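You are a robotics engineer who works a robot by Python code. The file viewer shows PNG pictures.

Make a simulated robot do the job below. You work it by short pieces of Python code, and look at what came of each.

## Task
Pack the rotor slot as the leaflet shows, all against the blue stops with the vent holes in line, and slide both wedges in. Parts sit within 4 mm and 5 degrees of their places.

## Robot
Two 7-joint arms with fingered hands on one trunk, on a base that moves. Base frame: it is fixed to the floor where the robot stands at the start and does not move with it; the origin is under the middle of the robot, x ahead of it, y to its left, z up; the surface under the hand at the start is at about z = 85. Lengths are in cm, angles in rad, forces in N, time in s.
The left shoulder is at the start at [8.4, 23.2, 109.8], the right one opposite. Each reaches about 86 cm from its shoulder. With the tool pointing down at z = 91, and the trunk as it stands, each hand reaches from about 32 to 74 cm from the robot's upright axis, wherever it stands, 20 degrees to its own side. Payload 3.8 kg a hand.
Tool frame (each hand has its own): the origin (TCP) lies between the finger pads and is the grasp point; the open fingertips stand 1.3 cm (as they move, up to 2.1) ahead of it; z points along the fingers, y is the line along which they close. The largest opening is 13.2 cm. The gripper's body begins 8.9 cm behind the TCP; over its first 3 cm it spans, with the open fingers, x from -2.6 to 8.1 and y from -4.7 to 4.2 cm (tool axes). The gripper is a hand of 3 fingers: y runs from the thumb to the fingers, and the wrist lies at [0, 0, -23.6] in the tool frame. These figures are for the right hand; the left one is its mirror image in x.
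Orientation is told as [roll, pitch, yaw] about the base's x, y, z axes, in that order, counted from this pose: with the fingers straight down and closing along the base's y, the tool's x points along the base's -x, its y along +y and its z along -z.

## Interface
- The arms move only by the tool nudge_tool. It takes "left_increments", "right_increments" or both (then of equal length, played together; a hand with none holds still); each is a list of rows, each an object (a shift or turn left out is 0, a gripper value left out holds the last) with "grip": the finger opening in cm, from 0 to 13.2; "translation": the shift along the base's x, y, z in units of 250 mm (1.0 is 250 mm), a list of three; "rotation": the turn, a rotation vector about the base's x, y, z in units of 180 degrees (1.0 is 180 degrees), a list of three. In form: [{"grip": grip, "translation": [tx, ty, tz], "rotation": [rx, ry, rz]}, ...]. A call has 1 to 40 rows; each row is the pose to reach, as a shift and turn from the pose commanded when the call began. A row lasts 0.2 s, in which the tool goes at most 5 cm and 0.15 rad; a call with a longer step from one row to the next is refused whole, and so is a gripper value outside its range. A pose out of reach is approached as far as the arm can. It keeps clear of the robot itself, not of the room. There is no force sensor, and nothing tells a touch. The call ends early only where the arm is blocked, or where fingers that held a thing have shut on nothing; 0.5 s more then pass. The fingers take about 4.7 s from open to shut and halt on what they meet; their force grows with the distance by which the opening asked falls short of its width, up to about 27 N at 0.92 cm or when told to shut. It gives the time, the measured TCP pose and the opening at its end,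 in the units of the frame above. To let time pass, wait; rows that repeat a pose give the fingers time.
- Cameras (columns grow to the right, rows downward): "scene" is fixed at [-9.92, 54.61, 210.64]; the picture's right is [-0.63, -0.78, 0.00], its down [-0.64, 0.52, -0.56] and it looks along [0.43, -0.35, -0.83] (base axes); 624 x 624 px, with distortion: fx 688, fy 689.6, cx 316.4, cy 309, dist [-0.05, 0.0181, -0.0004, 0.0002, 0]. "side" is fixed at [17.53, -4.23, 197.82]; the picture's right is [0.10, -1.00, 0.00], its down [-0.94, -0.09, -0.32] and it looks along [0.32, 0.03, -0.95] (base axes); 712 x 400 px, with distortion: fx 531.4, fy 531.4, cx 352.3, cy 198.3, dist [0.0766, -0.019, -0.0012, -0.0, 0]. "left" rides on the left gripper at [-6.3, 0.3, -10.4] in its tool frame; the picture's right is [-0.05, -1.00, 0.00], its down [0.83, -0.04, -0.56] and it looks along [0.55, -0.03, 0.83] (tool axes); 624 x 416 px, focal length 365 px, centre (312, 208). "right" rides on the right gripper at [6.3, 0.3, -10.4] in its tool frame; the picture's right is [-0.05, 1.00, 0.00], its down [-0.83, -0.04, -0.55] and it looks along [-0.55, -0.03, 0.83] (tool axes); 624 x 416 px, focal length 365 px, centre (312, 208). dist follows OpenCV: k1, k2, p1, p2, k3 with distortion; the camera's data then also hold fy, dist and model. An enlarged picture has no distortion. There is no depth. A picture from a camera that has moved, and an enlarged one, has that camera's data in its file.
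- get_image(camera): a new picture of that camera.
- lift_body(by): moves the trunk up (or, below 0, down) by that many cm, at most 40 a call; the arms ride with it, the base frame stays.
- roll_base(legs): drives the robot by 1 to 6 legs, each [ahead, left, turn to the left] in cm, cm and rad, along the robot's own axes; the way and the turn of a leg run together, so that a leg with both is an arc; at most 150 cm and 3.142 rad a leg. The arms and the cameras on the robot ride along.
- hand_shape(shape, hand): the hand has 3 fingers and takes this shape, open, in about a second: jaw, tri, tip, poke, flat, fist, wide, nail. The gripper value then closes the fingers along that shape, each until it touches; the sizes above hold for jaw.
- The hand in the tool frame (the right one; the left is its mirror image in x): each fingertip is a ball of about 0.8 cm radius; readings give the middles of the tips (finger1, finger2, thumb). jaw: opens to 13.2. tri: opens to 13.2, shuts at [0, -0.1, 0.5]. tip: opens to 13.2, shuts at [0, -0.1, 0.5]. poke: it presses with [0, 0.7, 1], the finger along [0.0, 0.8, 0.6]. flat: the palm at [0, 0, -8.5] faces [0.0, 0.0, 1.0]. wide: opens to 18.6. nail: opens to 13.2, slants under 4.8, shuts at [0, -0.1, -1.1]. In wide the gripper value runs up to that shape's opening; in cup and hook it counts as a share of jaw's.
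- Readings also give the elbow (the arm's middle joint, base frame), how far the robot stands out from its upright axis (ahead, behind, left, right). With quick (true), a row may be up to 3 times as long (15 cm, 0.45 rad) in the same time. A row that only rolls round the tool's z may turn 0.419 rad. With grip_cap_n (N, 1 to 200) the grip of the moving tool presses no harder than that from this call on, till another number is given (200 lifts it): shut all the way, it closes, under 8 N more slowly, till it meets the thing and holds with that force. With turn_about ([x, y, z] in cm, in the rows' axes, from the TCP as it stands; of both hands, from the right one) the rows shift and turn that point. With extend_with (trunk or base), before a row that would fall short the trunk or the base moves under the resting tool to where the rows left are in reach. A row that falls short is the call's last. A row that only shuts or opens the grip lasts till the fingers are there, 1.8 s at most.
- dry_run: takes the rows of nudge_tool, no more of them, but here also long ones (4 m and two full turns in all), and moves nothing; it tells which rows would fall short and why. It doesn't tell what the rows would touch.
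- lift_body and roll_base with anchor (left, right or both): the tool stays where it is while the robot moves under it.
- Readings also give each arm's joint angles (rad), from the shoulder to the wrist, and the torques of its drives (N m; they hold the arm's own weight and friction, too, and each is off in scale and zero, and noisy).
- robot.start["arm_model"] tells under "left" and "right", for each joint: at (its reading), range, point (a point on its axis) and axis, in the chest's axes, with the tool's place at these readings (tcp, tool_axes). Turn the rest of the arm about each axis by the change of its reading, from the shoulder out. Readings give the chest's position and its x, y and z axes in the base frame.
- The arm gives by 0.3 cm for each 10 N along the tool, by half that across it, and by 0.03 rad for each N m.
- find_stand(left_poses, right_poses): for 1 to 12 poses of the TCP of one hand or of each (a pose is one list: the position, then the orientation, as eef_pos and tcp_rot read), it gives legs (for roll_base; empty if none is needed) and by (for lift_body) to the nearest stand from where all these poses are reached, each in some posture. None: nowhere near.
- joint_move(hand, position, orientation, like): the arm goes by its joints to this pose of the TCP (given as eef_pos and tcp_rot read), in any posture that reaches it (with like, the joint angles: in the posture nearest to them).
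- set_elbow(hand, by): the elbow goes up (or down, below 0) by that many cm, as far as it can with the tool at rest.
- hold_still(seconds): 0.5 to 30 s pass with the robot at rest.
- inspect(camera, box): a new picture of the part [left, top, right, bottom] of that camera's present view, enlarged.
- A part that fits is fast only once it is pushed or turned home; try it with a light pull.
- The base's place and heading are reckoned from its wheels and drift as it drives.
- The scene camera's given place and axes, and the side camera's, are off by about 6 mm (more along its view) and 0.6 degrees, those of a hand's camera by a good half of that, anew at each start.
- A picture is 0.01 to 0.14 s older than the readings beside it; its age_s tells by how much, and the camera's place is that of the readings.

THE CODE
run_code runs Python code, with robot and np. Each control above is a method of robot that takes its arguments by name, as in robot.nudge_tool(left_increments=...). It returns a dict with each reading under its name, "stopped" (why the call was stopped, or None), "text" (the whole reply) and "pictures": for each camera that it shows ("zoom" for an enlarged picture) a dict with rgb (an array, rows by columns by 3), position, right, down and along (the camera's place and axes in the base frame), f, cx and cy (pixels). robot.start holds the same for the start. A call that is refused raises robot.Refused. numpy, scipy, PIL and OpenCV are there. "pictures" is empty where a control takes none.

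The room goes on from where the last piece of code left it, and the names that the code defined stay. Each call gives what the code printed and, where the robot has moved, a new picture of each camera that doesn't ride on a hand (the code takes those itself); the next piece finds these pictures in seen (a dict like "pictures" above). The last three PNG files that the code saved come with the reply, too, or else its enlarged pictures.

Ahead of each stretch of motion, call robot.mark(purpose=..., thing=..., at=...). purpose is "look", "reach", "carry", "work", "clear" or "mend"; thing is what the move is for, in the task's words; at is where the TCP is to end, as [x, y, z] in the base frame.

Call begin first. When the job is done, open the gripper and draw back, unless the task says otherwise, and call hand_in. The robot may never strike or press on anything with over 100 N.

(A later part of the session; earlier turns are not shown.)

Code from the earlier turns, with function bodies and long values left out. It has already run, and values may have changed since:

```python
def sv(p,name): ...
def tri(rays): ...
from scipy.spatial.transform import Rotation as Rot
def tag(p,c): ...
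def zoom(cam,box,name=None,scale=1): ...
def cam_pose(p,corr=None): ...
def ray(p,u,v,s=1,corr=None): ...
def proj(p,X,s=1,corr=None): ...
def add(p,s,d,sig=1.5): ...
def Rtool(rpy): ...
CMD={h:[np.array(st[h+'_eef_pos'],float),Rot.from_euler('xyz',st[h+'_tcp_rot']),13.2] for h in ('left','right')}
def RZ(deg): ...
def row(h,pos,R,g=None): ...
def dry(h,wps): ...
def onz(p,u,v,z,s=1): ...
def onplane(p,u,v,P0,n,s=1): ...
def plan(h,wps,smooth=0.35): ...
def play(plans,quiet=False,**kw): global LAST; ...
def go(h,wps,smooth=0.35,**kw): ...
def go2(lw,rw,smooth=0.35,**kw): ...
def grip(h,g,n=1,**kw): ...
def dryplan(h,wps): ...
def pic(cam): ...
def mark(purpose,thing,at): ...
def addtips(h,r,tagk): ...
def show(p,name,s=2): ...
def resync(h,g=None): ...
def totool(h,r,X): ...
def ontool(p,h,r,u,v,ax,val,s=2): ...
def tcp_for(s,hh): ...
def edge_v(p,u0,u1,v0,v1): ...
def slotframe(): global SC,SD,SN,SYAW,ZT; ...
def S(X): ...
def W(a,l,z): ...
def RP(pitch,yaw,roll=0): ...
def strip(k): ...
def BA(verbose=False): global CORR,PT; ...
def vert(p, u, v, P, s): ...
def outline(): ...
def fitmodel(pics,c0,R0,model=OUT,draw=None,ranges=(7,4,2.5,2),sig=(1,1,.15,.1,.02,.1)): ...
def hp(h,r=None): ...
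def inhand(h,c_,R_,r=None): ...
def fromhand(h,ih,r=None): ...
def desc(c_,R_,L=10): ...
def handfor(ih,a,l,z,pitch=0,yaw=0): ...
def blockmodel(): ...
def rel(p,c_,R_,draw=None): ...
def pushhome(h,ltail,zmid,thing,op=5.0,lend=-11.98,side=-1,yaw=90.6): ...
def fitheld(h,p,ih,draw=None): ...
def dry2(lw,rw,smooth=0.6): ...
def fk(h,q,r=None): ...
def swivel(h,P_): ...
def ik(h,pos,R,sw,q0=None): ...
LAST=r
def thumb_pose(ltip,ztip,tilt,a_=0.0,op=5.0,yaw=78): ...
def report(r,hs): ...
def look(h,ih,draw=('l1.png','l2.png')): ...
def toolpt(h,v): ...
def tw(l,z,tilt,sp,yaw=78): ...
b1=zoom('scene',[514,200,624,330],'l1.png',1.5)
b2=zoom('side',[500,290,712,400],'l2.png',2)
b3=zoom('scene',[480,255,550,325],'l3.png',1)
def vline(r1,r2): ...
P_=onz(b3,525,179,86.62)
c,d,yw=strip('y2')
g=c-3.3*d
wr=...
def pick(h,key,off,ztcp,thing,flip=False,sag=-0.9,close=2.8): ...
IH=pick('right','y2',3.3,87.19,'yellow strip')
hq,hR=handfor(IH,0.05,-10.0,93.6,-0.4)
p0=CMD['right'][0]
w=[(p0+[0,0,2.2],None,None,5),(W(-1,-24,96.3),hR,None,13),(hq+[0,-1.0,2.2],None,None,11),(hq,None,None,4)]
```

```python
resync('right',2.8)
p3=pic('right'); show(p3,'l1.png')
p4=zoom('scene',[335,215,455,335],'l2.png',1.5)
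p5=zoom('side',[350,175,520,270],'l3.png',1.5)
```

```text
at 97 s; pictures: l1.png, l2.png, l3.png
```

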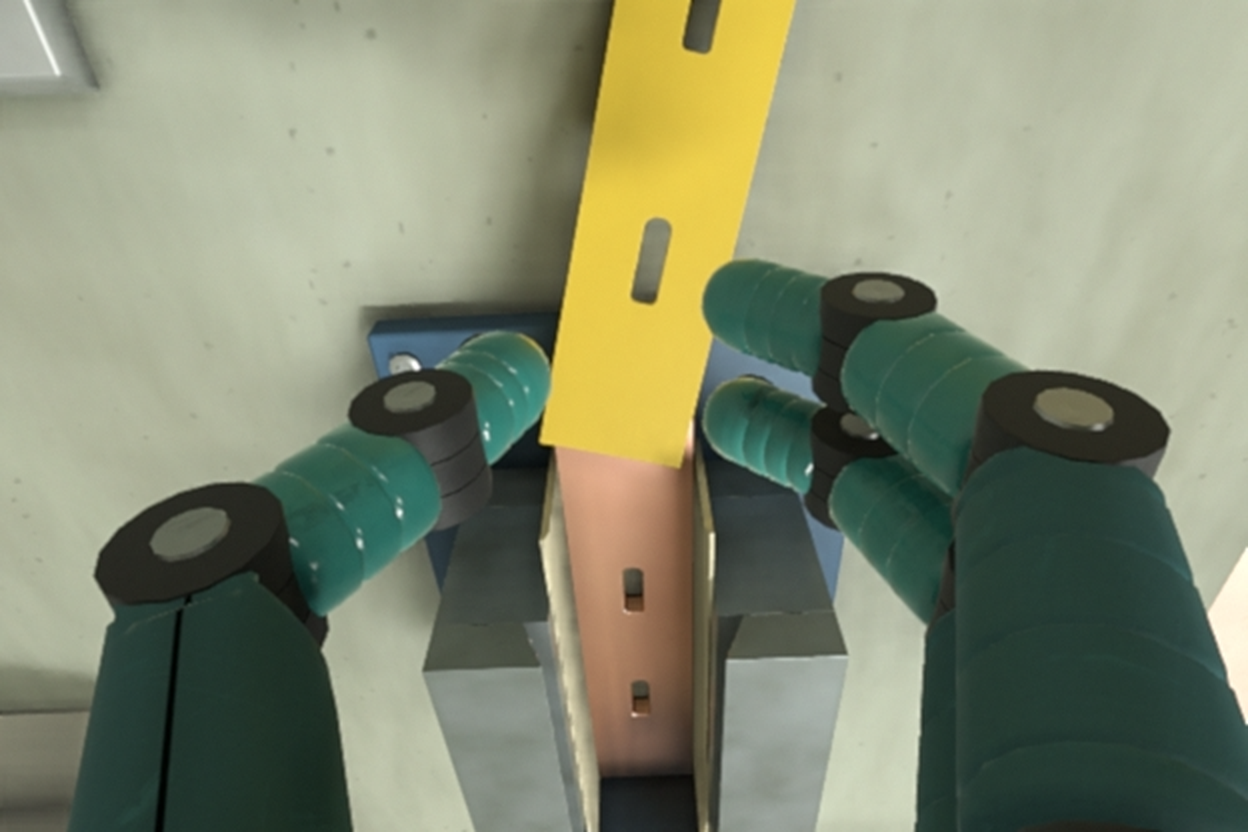

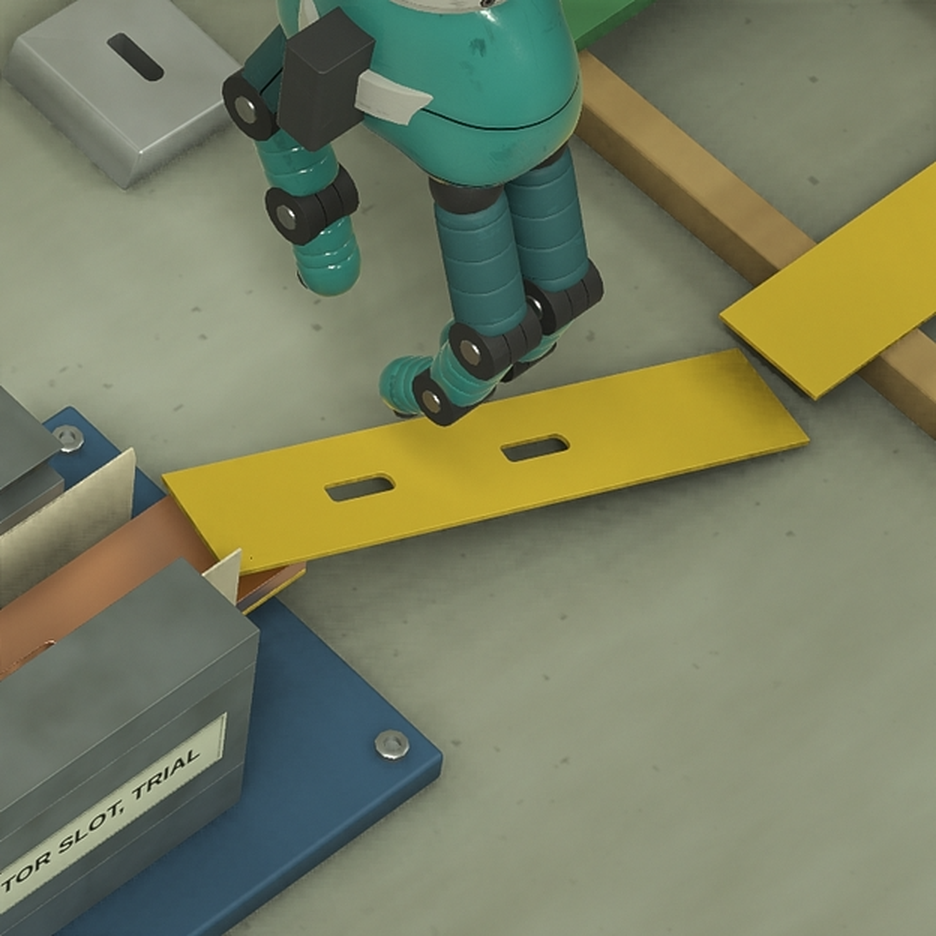

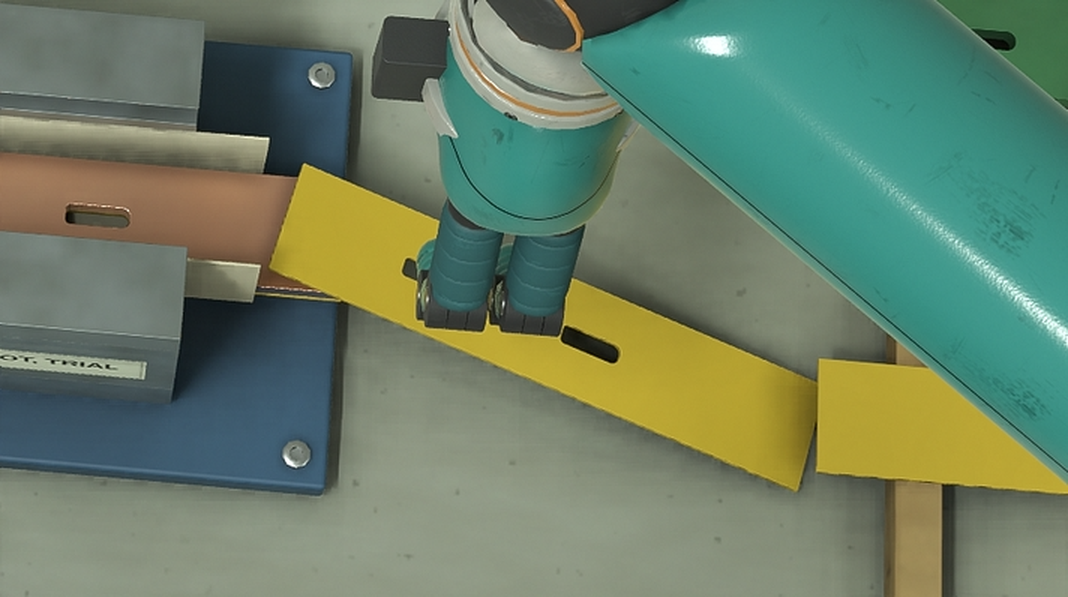

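```python
cs=[tri([ray(p4,*a_,1.5),ray(p5,*b_,1.5)])[0] for a_,b_ in (((163,474),(303,164)),((738,349),(817,380)),((809,440),(798,489)))]
print([S(x) for x in cs])
dv=(cs[0]-cs[1]); dv/=np.linalg.norm(dv); xv=cs[1]-cs[2]; xv-=dv*(xv@dv); xv/=np.linalg.norm(xv)
R0=Rot.from_matrix(np.c_[xv,dv,np.cross(xv,dv)]); c0=(cs[0]+cs[2])/2
cf,Rf=fitmodel([p4,p5],c0,R0,draw=['l1.png','l2.png'],sig=(1,1,1,.1,.1,.1)); desc(cf,Rf)
ch,Rh=fitmodel([p3],cf,Rf,sig=(1,1,.3,.01,.02,.1)); desc(ch,Rh); desc(*rel(p3,ch,Rh))
def wrench(h,q,dt):
    P_,T_,A_=fk(h,q); J=np.array([np.r_[np.cross(A_[i],(P_[7]-P_[i])/100),A_[i]] for i in range(7)])
    sg=np.array([.5,.5,.25,.25,.06,.06,.04]); pri=np.array([20,20,20,.3,.3,.2])
    return np.linalg.lstsq(np.r_[J/sg[:,None],np.diag(1/pri)],np.r_[-np.array(dt)/sg,np.zeros(6)],rcond=None)[0]
print('bad grip',wrench('right',[1.585,1.984,-1.299,1.92,1.819,-1.314,-2.831],np.array([4.04,5.05,3.05,-0.44,0.22,-0.02,-0.07])-[5.89,6.76,5.61,-1.44,-0.1,0.02,-0.02]))
print('copper release',wrench('left',[2.234,0.087,-1.379,0.782,-1.421,1.6,-1.958],np.array([14.73,9.33,4.44,-0.64,0.0,-0.05,0.05])-[12.67,8.41,3.63,-1.16,0.02,0.01,0.03]))
```

```text
[array([ 2.28, -9.76, 90.21]), array([ -2.59, -28.23,  85.75]), array([ -6.31, -27.66,  85.48])]
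fit n [122, 104] inliers 181
nose [ 0.45 -9.32 90.08] mid [ -1.99 -18.72  87.72] tail [ -4.44 -28.12  85.36] pitch,roll,yaw [ 13.69  -0.89 -14.42]
fit n [70] inliers 75
nose [ 0.29 -9.31 90.18] mid [ -2.14 -18.74  87.92] tail [ -4.56 -28.18  85.65] pitch,roll,yaw [ 13.34   0.79 -14.08]
fit n [87] inliers 90
block seen at [-0.16  0.06 94.57] [ 0.12  0.03 -0.1 ]
nose [ 0.43 -9.36 90.18] mid [ -2.01 -18.78  87.9 ] tail [ -4.46 -28.21  85.61] pitch,roll,yaw [ 13.46   0.83 -14.18]
bad grip [ 0.65 -0.8   7.82 -0.12  0.02 -0.05]
copper release [ 1.1   0.12 -3.76  0.04  0.29 -0.01]
at 97 s; pictures: l1.png, l2.png
```

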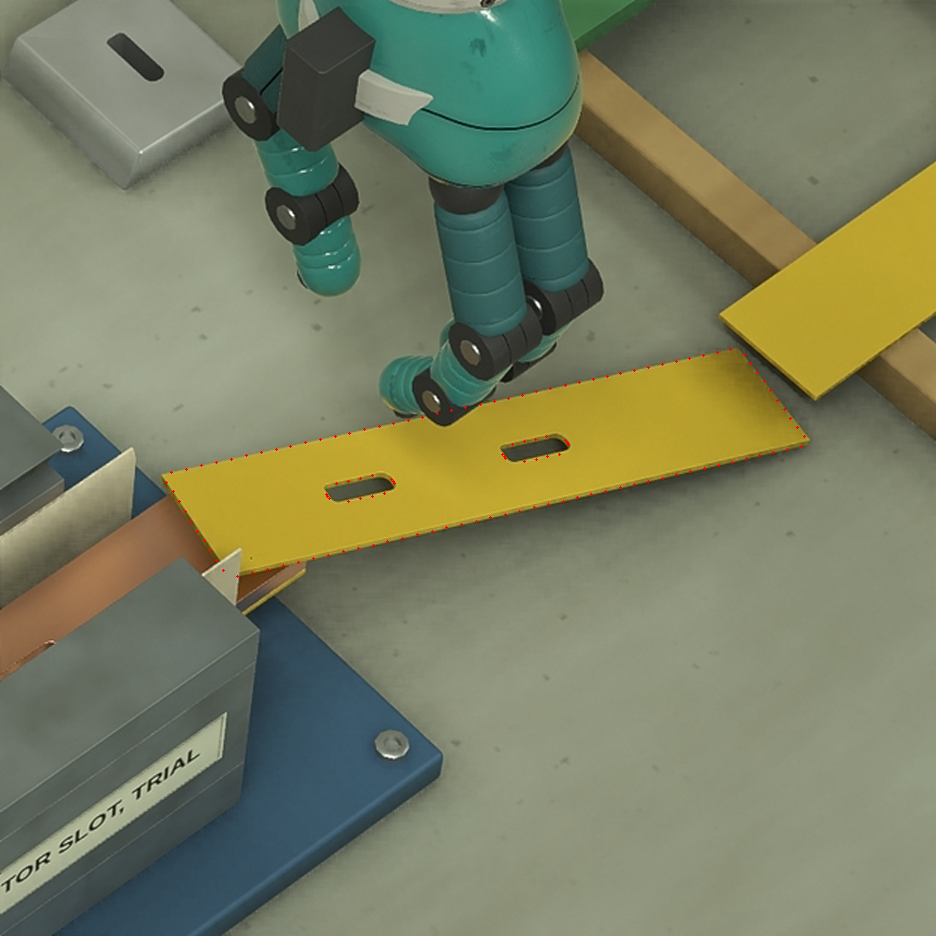

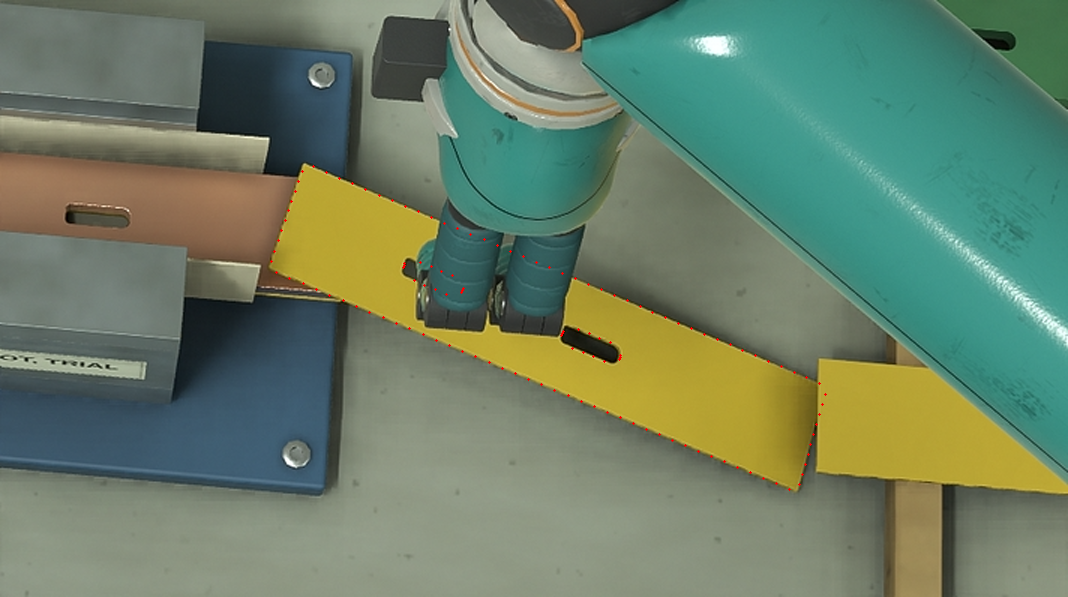

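```python
Rs=RZ(SYAW-90)*Rot.from_rotvec(np.radians([13.55,-0.5,-14.25])); cs_=W(-2.14,-18.72,87.8)
def grasp_on(c_,R_,off,hgt,h='right'): return c_+R_.apply([0,-off,hgt]),R_*RZ(90 if h=='right' else -90)
gq,gR=grasp_on(cs_,Rs,2.8,0.33); hv,_=grasp_on(cs_,Rs,2.8,2.2)
mark('mend','yellow strip',gq)
r=go('right',[(hv+[0,0,1.5],gR,5.0,7),(hv,None,None,5)],smooth=0.4)
p3=pic('right'); p4=zoom('scene',[335,215,455,335]); p5=zoom('side',[350,175,520,270])
ch,Rh=fitmodel([p3],cs_,Rs,sig=(1,1,.3,.003,.02,.1),draw=['l1.png']); desc(ch,Rh)
show(p4,'l2.png',1.5)
print([proj(p4,toolpt('right',t)+0.15*SN,1.5) for t in r['right_fingertips']])
```

```text
right t 99.3 pos [48.73, -22.1, 89.23] err [-0.08 -0.02 -0.06] rot [  1.26 -13.12  76.03] rerr [-0.33  0.13 -0.23] w 4.96 tips [[1.23, 3.3, 0.53], [-1.22, 3.23, 0.49], [-0.02, -3.37, 0.38]] 
   q [1.618, 1.564, -1.065, 1.897, 1.852, -1.372, -2.175] tq [10.33, 7.3, 6.07, -0.7, 0.1, 0.11, -0.05]
   elbows [16.35, 60.16, 117.21] [24.16, -45.36, 112.58]
fit n [111] inliers 114
nose [ 0.62 -9.34 90.11] mid [ -1.83 -18.74  87.75] tail [ -4.28 -28.15  85.39] pitch,roll,yaw [ 13.88   0.73 -14.22]
[array([686.86, 475.11]), array([615.07, 489.13]), array([535.78, 315.04])]
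at 99 s; pictures: scene, side, l1.png, l2.png
```

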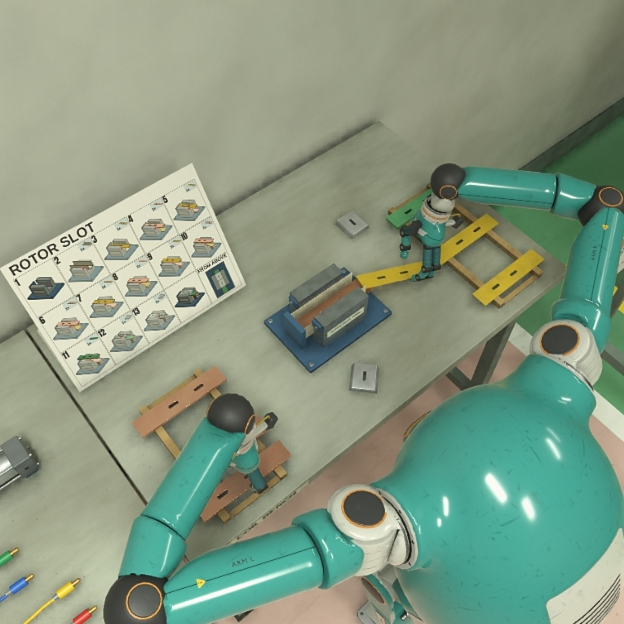

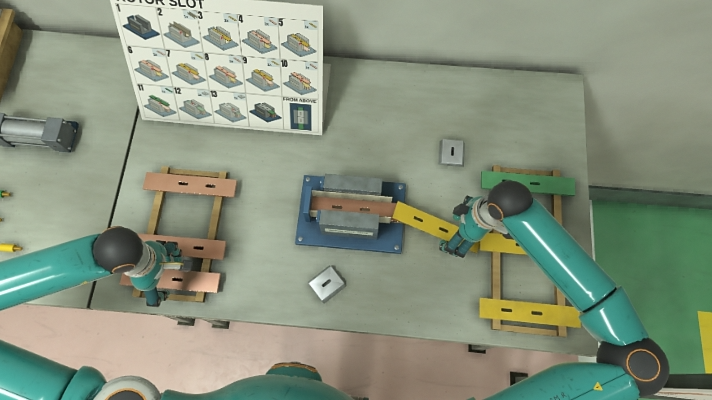

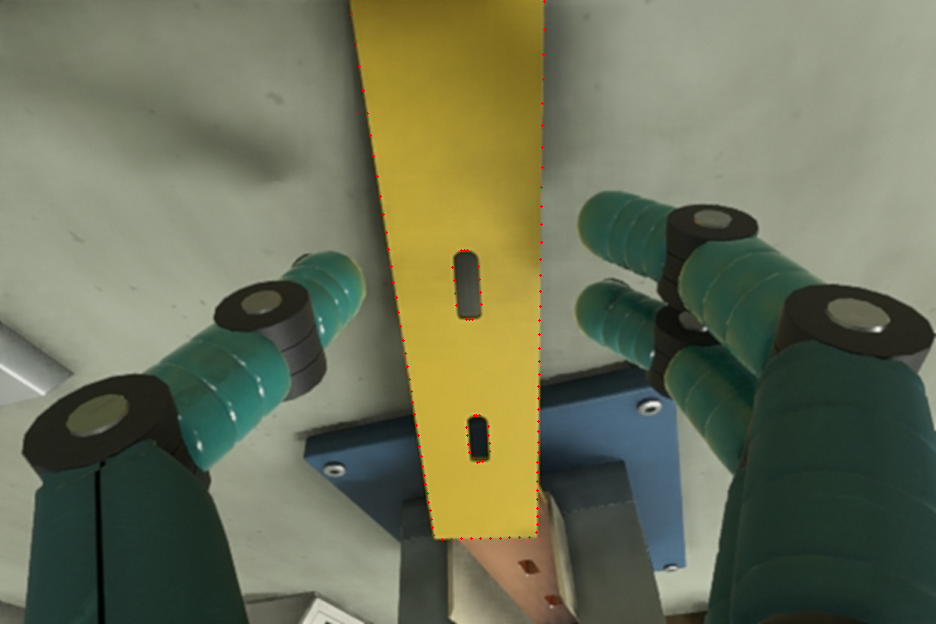

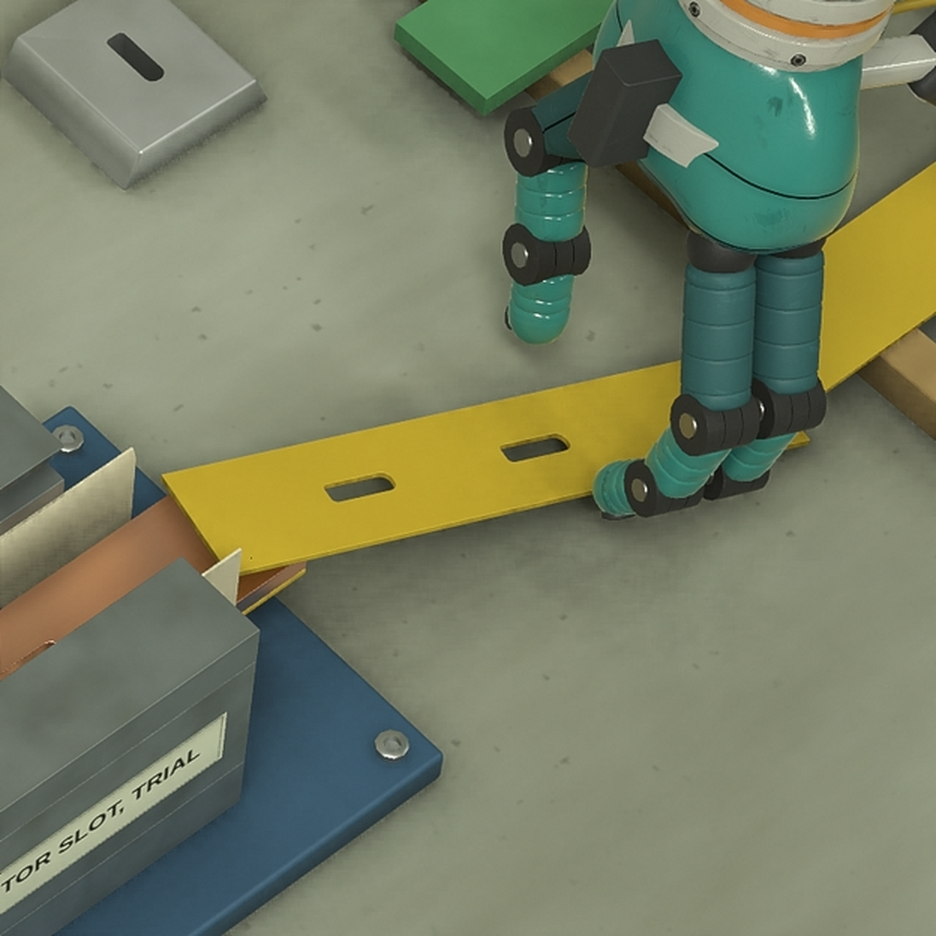

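```python
def instrip(h,c_,R_):
    T=np.array([R_.inv().apply(toolpt(h,t)-c_) for t in [[0,0,0]]+LAST[h+'_fingertips']]); print('tcp,tips in strip frame',*T); return T
gq,gR2=grasp_on(ch,Rh,2.8,0.28)
r=go('right',[(gq+[0.05,0,0.03],gR2,4.8,3)],smooth=0.35); r0=r
p3=pic('right'); ch,Rh=fitmodel([p3],ch,Rh,sig=(1,1,.5,.01,.02,.1),draw=['l1.png']); desc(ch,Rh); instrip('right',ch,Rh)
p4=zoom('scene',[385,245,445,305],'l2.png',1.5)
```

```text
right t 100.9 pos [49.16, -21.67, 87.41] err [-0.08 -0.02  0.02] rot [  2.29 -13.64  75.97] rerr [-0.05 -0.19 -0.23] w 4.8 tips [[1.23, 3.12, 0.5], [-1.21, 3.19, 0.43], [-0.1, -3.25, 0.41]] 
   q [1.588, 1.532, -1.075, 1.873, 1.838, -1.346, -2.183] tq [11.0, 6.73, 6.16, -0.54, 0.13, 0.08, 0.01]
   elbows [16.35, 60.16, 117.21] [24.95, -45.22, 111.68]
fit n [112] inliers 117
nose [ 0.36 -9.39 90.02] mid [ -2.08 -18.8   87.68] tail [ -4.52 -28.22  85.35] pitch,roll,yaw [ 13.76   0.97 -14.14]
tcp,tips in strip frame [ 0.19 -2.68  0.37] [-2.93 -3.9  -0.16] [-2.99 -1.46 -0.08] [ 3.45 -2.59 -0.01]
at 101 s; pictures: scene, side, l1.png, l2.png
```

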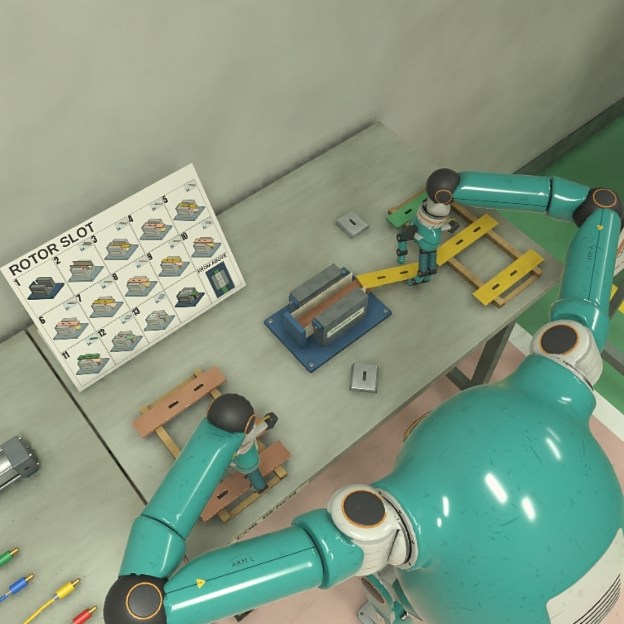

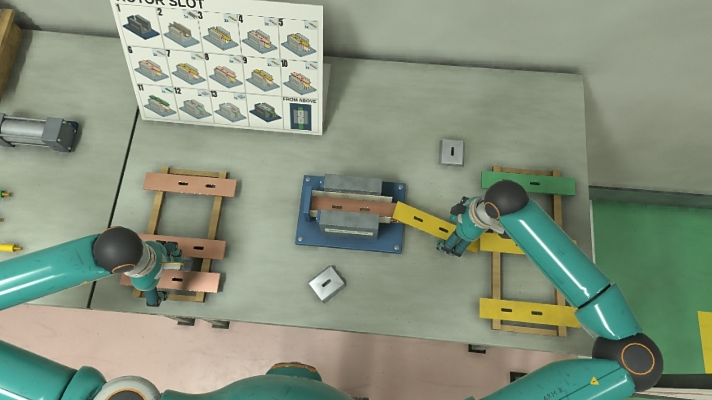

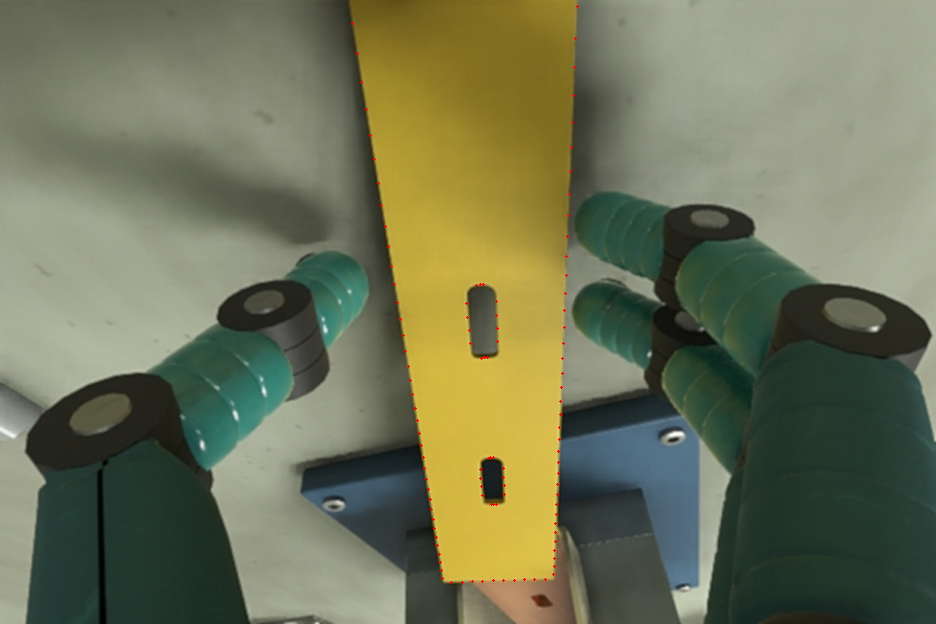

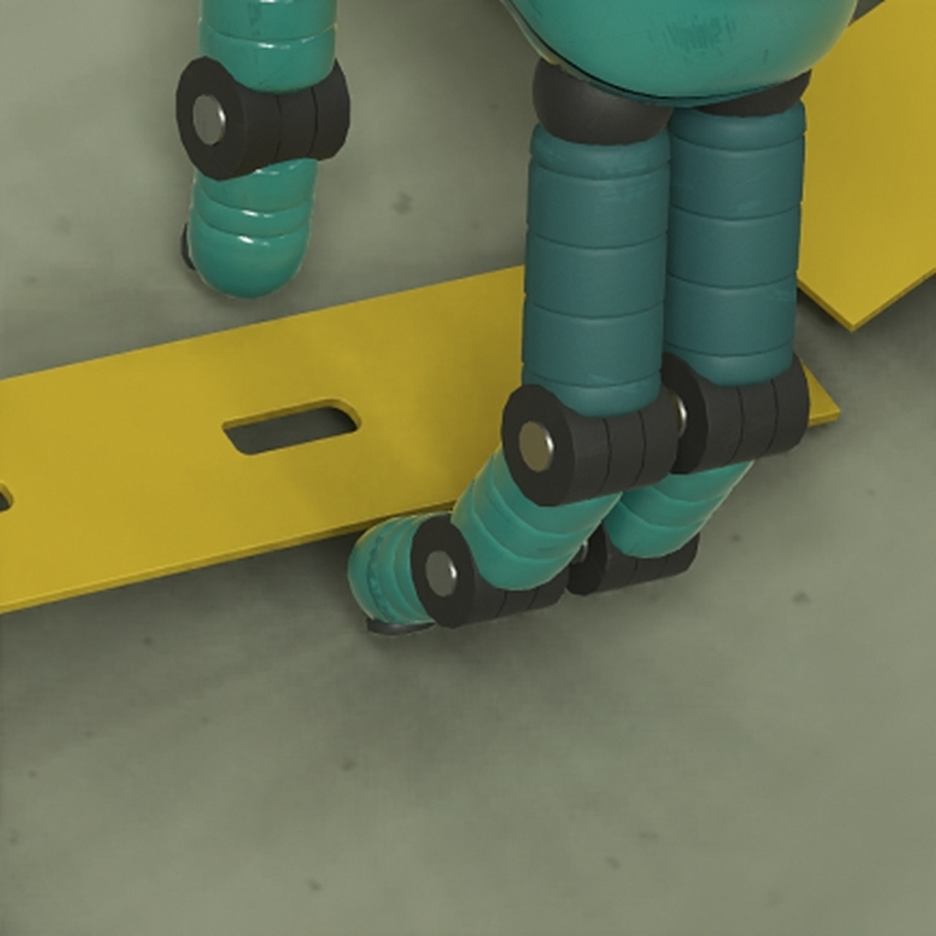

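```python
r=go('right',[(CMD['right'][0]+Rh.apply([-0.2,-0.05,-0.13]),None,None,2)],smooth=0.1); r0=r
p3=pic('right'); ch,Rh=fitmodel([p3],ch,Rh,sig=(1,1,.5,.01,.02,.1)); T=instrip('right',ch,Rh)
if 0.12<T[0,2]<0.34:
    r=grip('right',3.2,2)
    p3=pic('right'); ch,Rh=fitmodel([p3],ch,Rh,sig=(1,1,.5,.03,.03,.1)); desc(ch,Rh); instrip('right',ch,Rh); show(p3,'l1.png',1.5)
    print(wrench('right',r['right_joint angles'],np.array(r['right_joint torques'])-r0['right_joint torques']))
p4=zoom('scene',[385,245,445,305],'l2.png',1.2)
```

```text
right t 101.6 pos [48.97, -21.57, 87.27] err [-0.07  0.05  0.01] rot [  2.29 -13.64  75.97] rerr [-0.05 -0.19 -0.23] w 4.8 tips [[1.23, 3.12, 0.5], [-1.21, 3.19, 0.43], [-0.1, -3.25, 0.41]] 
   q [1.583, 1.538, -1.075, 1.885, 1.836, -1.34, -2.178] tq [10.34, 7.48, 6.17, -0.34, 0.08, 0.18, -0.01]
   elbows [16.35, 60.16, 117.21] [24.68, -44.99, 111.6]
fit n [112] inliers 117
tcp,tips in strip frame [ 0.   -2.64  0.18] [-3.12 -3.86 -0.35] [-3.18 -1.42 -0.28] [ 3.26 -2.55 -0.2 ]
right t 102.9 pos [48.96, -21.56, 87.26] err [-0.08  0.06 -0.  ] rot [  2.29 -13.64  75.97] rerr [-0.05 -0.19 -0.23] w 3.02 tips [[1.22, 2.24, 0.51], [-1.25, 2.23, 0.57], [0.05, -2.29, 0.44]] 
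   q [1.583, 1.538, -1.075, 1.885, 1.836, -1.34, -2.178] tq [10.92, 6.85, 6.23, -0.64, 0.14, 0.09, -0.05]
STOPPED stopped in row 2 (right hand): the held thing left the tool; the commanded pose is now the measured one time_s: 102.9
left_eef_pos: [32.94, 35.03, 90.13]
left_tcp_rot: [0.001, 0.001, -1.557]
left_gripper_width: 5.08
left_shape: jaw
left_fingertips: [[-1.18, 3.26, 0.48], [1.23, 3.33, 0.54], [0.0, -3.47, 0.33]]
left_joint angles: [1.831, 1.838, -1.236, 2.496, -1.325, 1.429, -2.037]
left_joint torques: [5.21, 5.17, 4.22, -1.74, 0.08, -0.07, 0.06]
left_elbow: [16.35, 60.16, 117.21]
right_eef_pos: [48.96, -21.56, 87.26]
right_tcp_rot: [0.04, -0.238, 1.326]
right_gripper_width: 3.02
right_shape: jaw
right_fingertips: [[1.22, 2.24, 0.51], [-1.25, 2.23, 0.57], [0.05, -2.29, 0.44]]
right_joint angles: [1.583, 1.538, -1.075, 1.885, 1.836, -1.34, -2.178]
right_joint torques: [10.92, 6.85, 6.23, -0.64, 0.14, 0.09, -0.05]
right_elbow: [24.68, -44.99, 111.6]
right joints allow a turn about the tool's z of: [5.236, -0.698]
trunk travel left (down, up): [-38.1, 10.0]
robot x, y, heading: [0.13, 6.13, -0.003]
stands out: [55.5, 28.0, 60.8, 58.7]
chest position: [3.96, 6.23, 108.16]
chest axes: [[0.8982, 0.0013, -0.4395], [-0.0014, 1.0, 0.0], [0.4395, 0.0006, 0.8982]]
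stopped in row 2 (right hand): the held thing left the tool; the commanded pose is now the measured one
   elbows [16.35, 60.16, 117.21] [24.68, -44.99, 111.6]
Traceback (most recent call last):
  File "code60", line 5, in <module>
    r=grip('right',3.2,2)
  File "code12", line 50, in grip
    def grip(h,g,n=1,**kw): return play({h:[(CMD[h][0],CMD[h][1],g)]*n},**kw)
                                   ~~~~^^^^^^^^^^^^^^^^^^^^^^^^^^^^^^^^^^^^^^
  File "code12", line 46, in play
    if r['stopped']: raise RuntimeError('stopped')
                     ^^^^^^^^^^^^^^^^^^^^^^^^^^^^^
RuntimeError: stopped
at 103 s; pictures: scene, side
```

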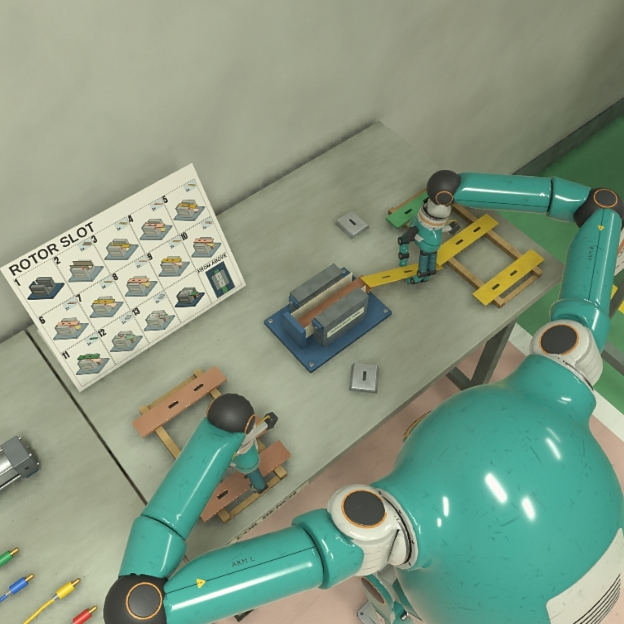

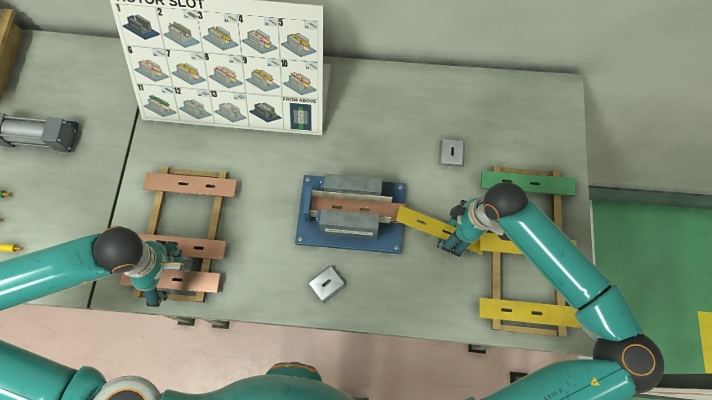

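```python
resync('right',3.2)
p3=pic('right'); show(p3,'l1.png',1.5)
p4=zoom('scene',[350,225,450,325],'l2.png',1.5)
p5=zoom('side',[370,185,520,269],'l3.png',1.5)
```

```text
at 103 s; pictures: l1.png, l2.png, l3.png
```

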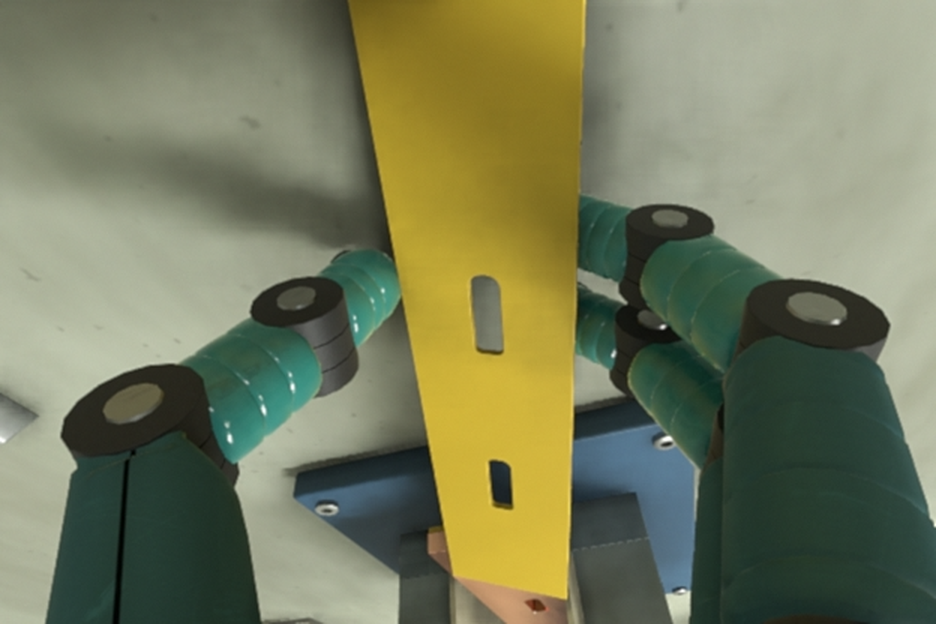

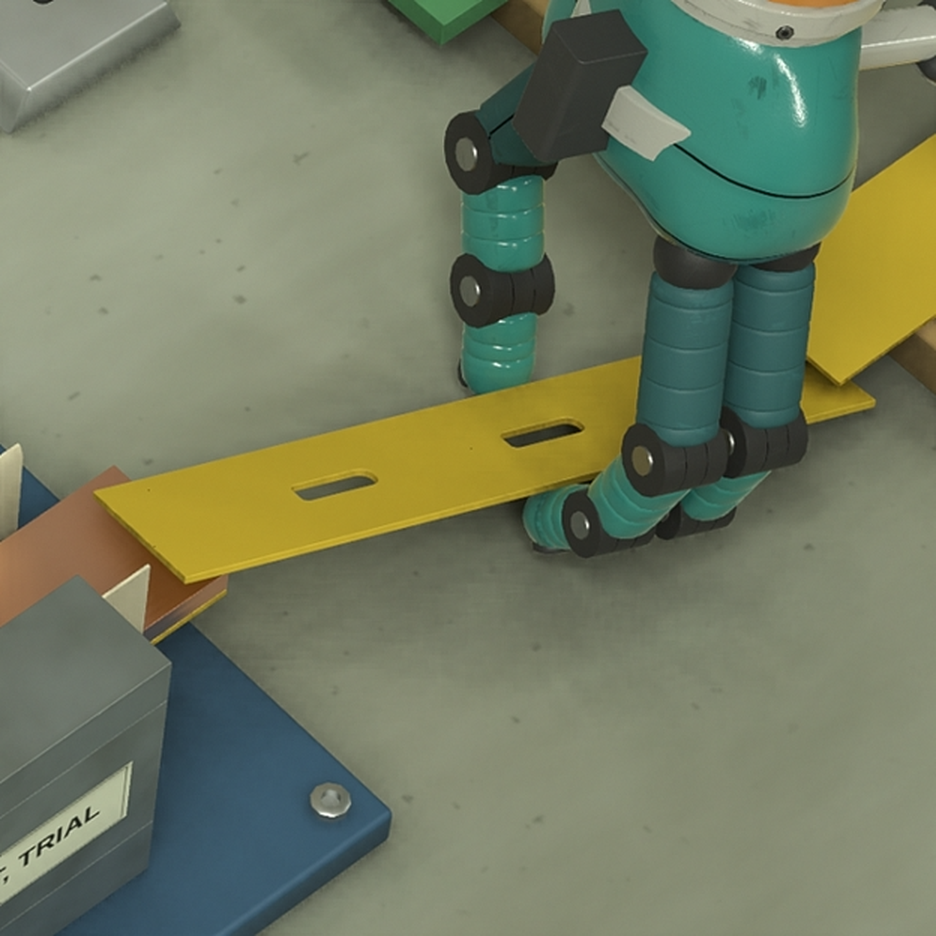

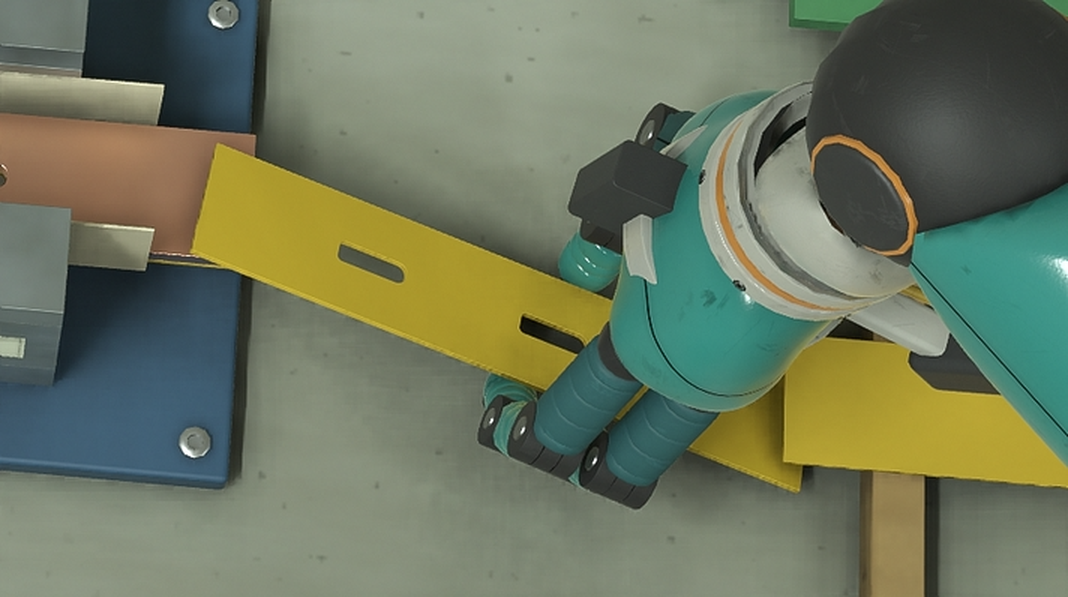

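```python
r=play({'right':[(CMD['right'][0],CMD['right'][1],g_) for g_ in (3.5,3.85,4.2,4.65)]})
p3=pic('right')
p4=zoom('scene',[350,225,450,325],'l2.png',1.2)
p5=zoom('side',[370,185,520,269],'l3.png',1.5)
c1=ch+Rh.apply([0,-0.6,0])
ch,Rh=fitmodel([p3],c1,Rh,sig=(1,1,.5,.02,.03,.1),ranges=(14,10,6,4,2.5,2),draw=['l1.png']); desc(ch,Rh); T=instrip('right',ch,Rh)
```

```text
right t 104.3 pos [48.96, -21.56, 87.26] err [0. 0. 0.] rot [  2.29 -13.64  75.97] rerr [0. 0. 0.] w 4.6 tips [[1.23, 3.06, 0.39], [-1.11, 3.1, 0.48], [-0.02, -3.21, 0.44]] 
   q [1.583, 1.538, -1.075, 1.885, 1.836, -1.34, -2.178] tq [10.79, 7.13, 6.33, -0.42, 0.12, 0.05, -0.02]
   elbows [16.35, 60.16, 117.21] [24.68, -44.99, 111.6]
fit n [109] inliers 111
nose [ -0.31 -10.22  89.93] mid [ -2.4  -19.72  87.6 ] tail [ -4.49 -29.22  85.27] pitch,roll,yaw [ 13.38  -1.93 -12.39]
tcp,tips in strip frame [ 0.01 -1.7   0.06] [-3.11 -2.8  -0.22] [-3.06 -0.46 -0.3 ] [ 3.2  -1.81 -0.51]
at 104 s; pictures: scene, side, l2.png, l3.png, l1.png
```

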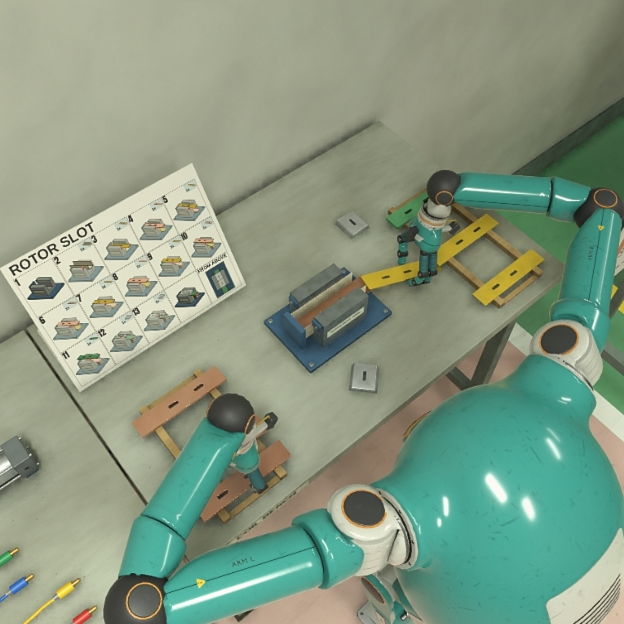

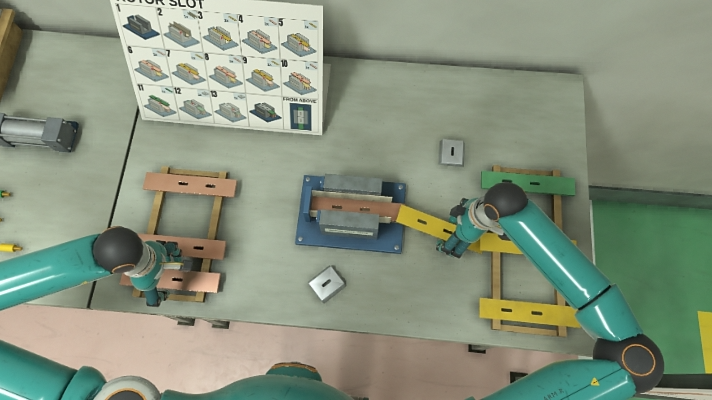

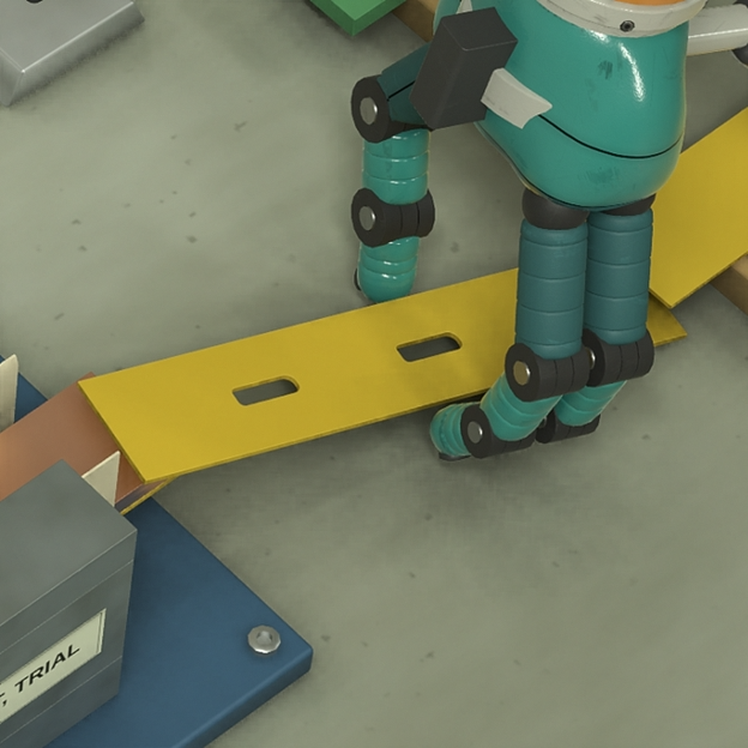

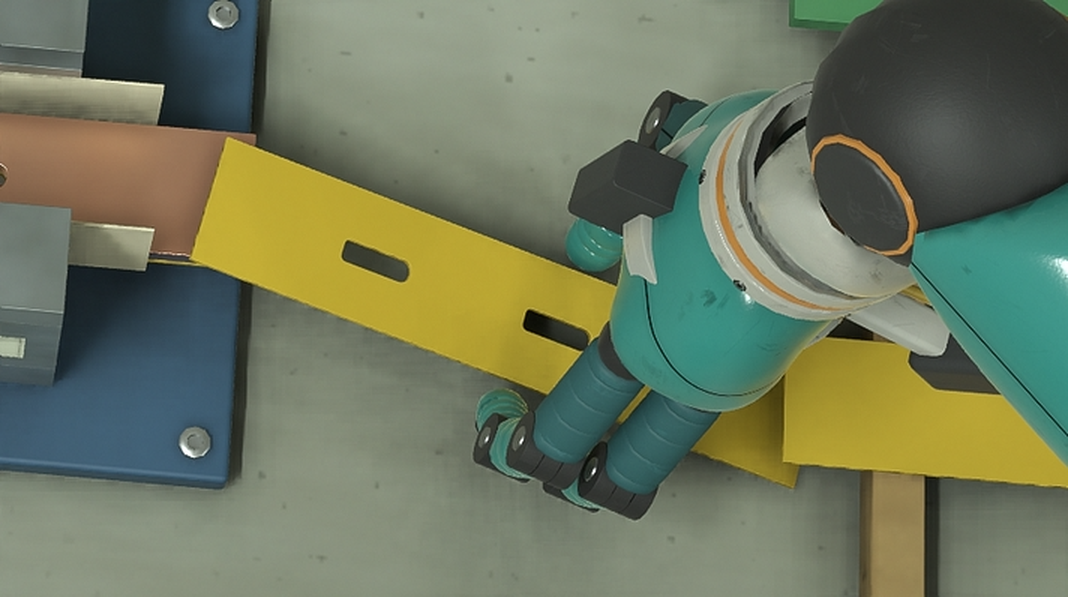

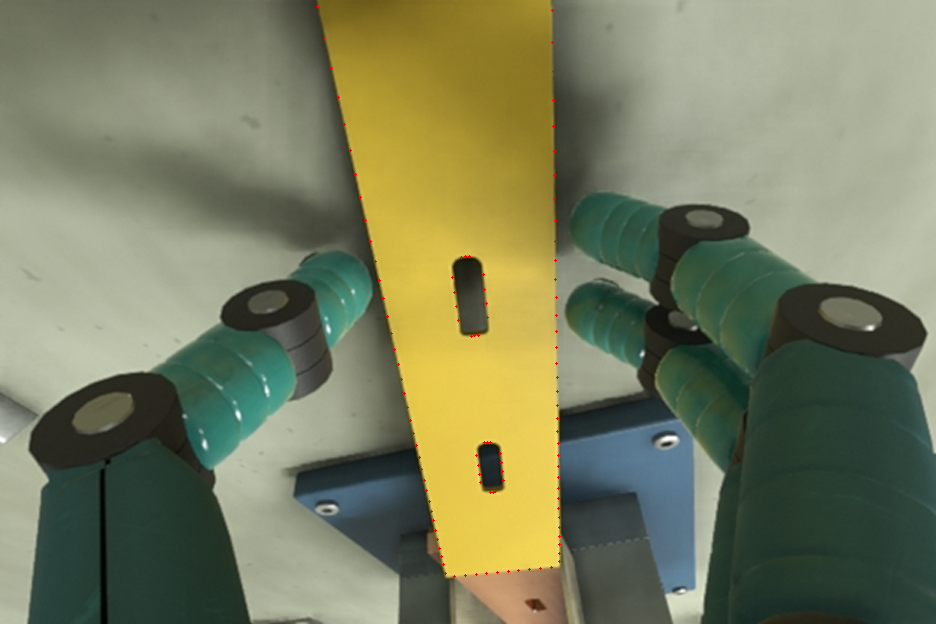

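```python
def servo(h,c_,R_,off,hgt,sp=2.5):
    gq,gR=grasp_on(c_,R_,off,hgt,h); p,R=hp(h)
    return go(h,[(CMD[h][0]+gq-p,gR*R.inv()*CMD[h][1],None,sp)],smooth=0.2)
r=servo('right',ch,Rh*Rot.from_rotvec([0,np.radians(0.7),0]),2.75,0.34); r0=r
p3=pic('right'); ch,Rh=fitmodel([p3],ch,Rh,sig=(1,1,.5,.02,.03,.1),draw=['l1.png']); desc(ch,Rh); T=instrip('right',ch,Rh)
```

```text
right t 105.4 pos [48.98, -22.71, 87.38] err [ 0.25 -0.09  0.09] rot [  0.23 -13.58  78.09] rerr [ 0.09 -0.02 -0.25] w 4.63 tips [[1.23, 3.06, 0.39], [-1.11, 3.1, 0.48], [-0.02, -3.21, 0.44]] 
   q [1.564, 1.578, -1.066, 1.906, 1.827, -1.316, -2.231] tq [10.14, 7.46, 6.1, -0.99, 0.23, 0.07, -0.05]
   elbows [16.35, 60.16, 117.21] [23.64, -45.49, 112.24]
fit n [111] inliers 116
nose [ -0.21 -10.14  89.96] mid [ -2.28 -19.64  87.63] tail [ -4.35 -29.14  85.3 ] pitch,roll,yaw [ 13.39  -1.77 -12.27]
tcp,tips in strip frame [ 0.16 -2.87  0.43] [-2.91 -4.08  0.06] [-2.94 -1.74 -0.02] [ 3.36 -2.87 -0.04]
at 105 s; pictures: scene, side, l1.png
```

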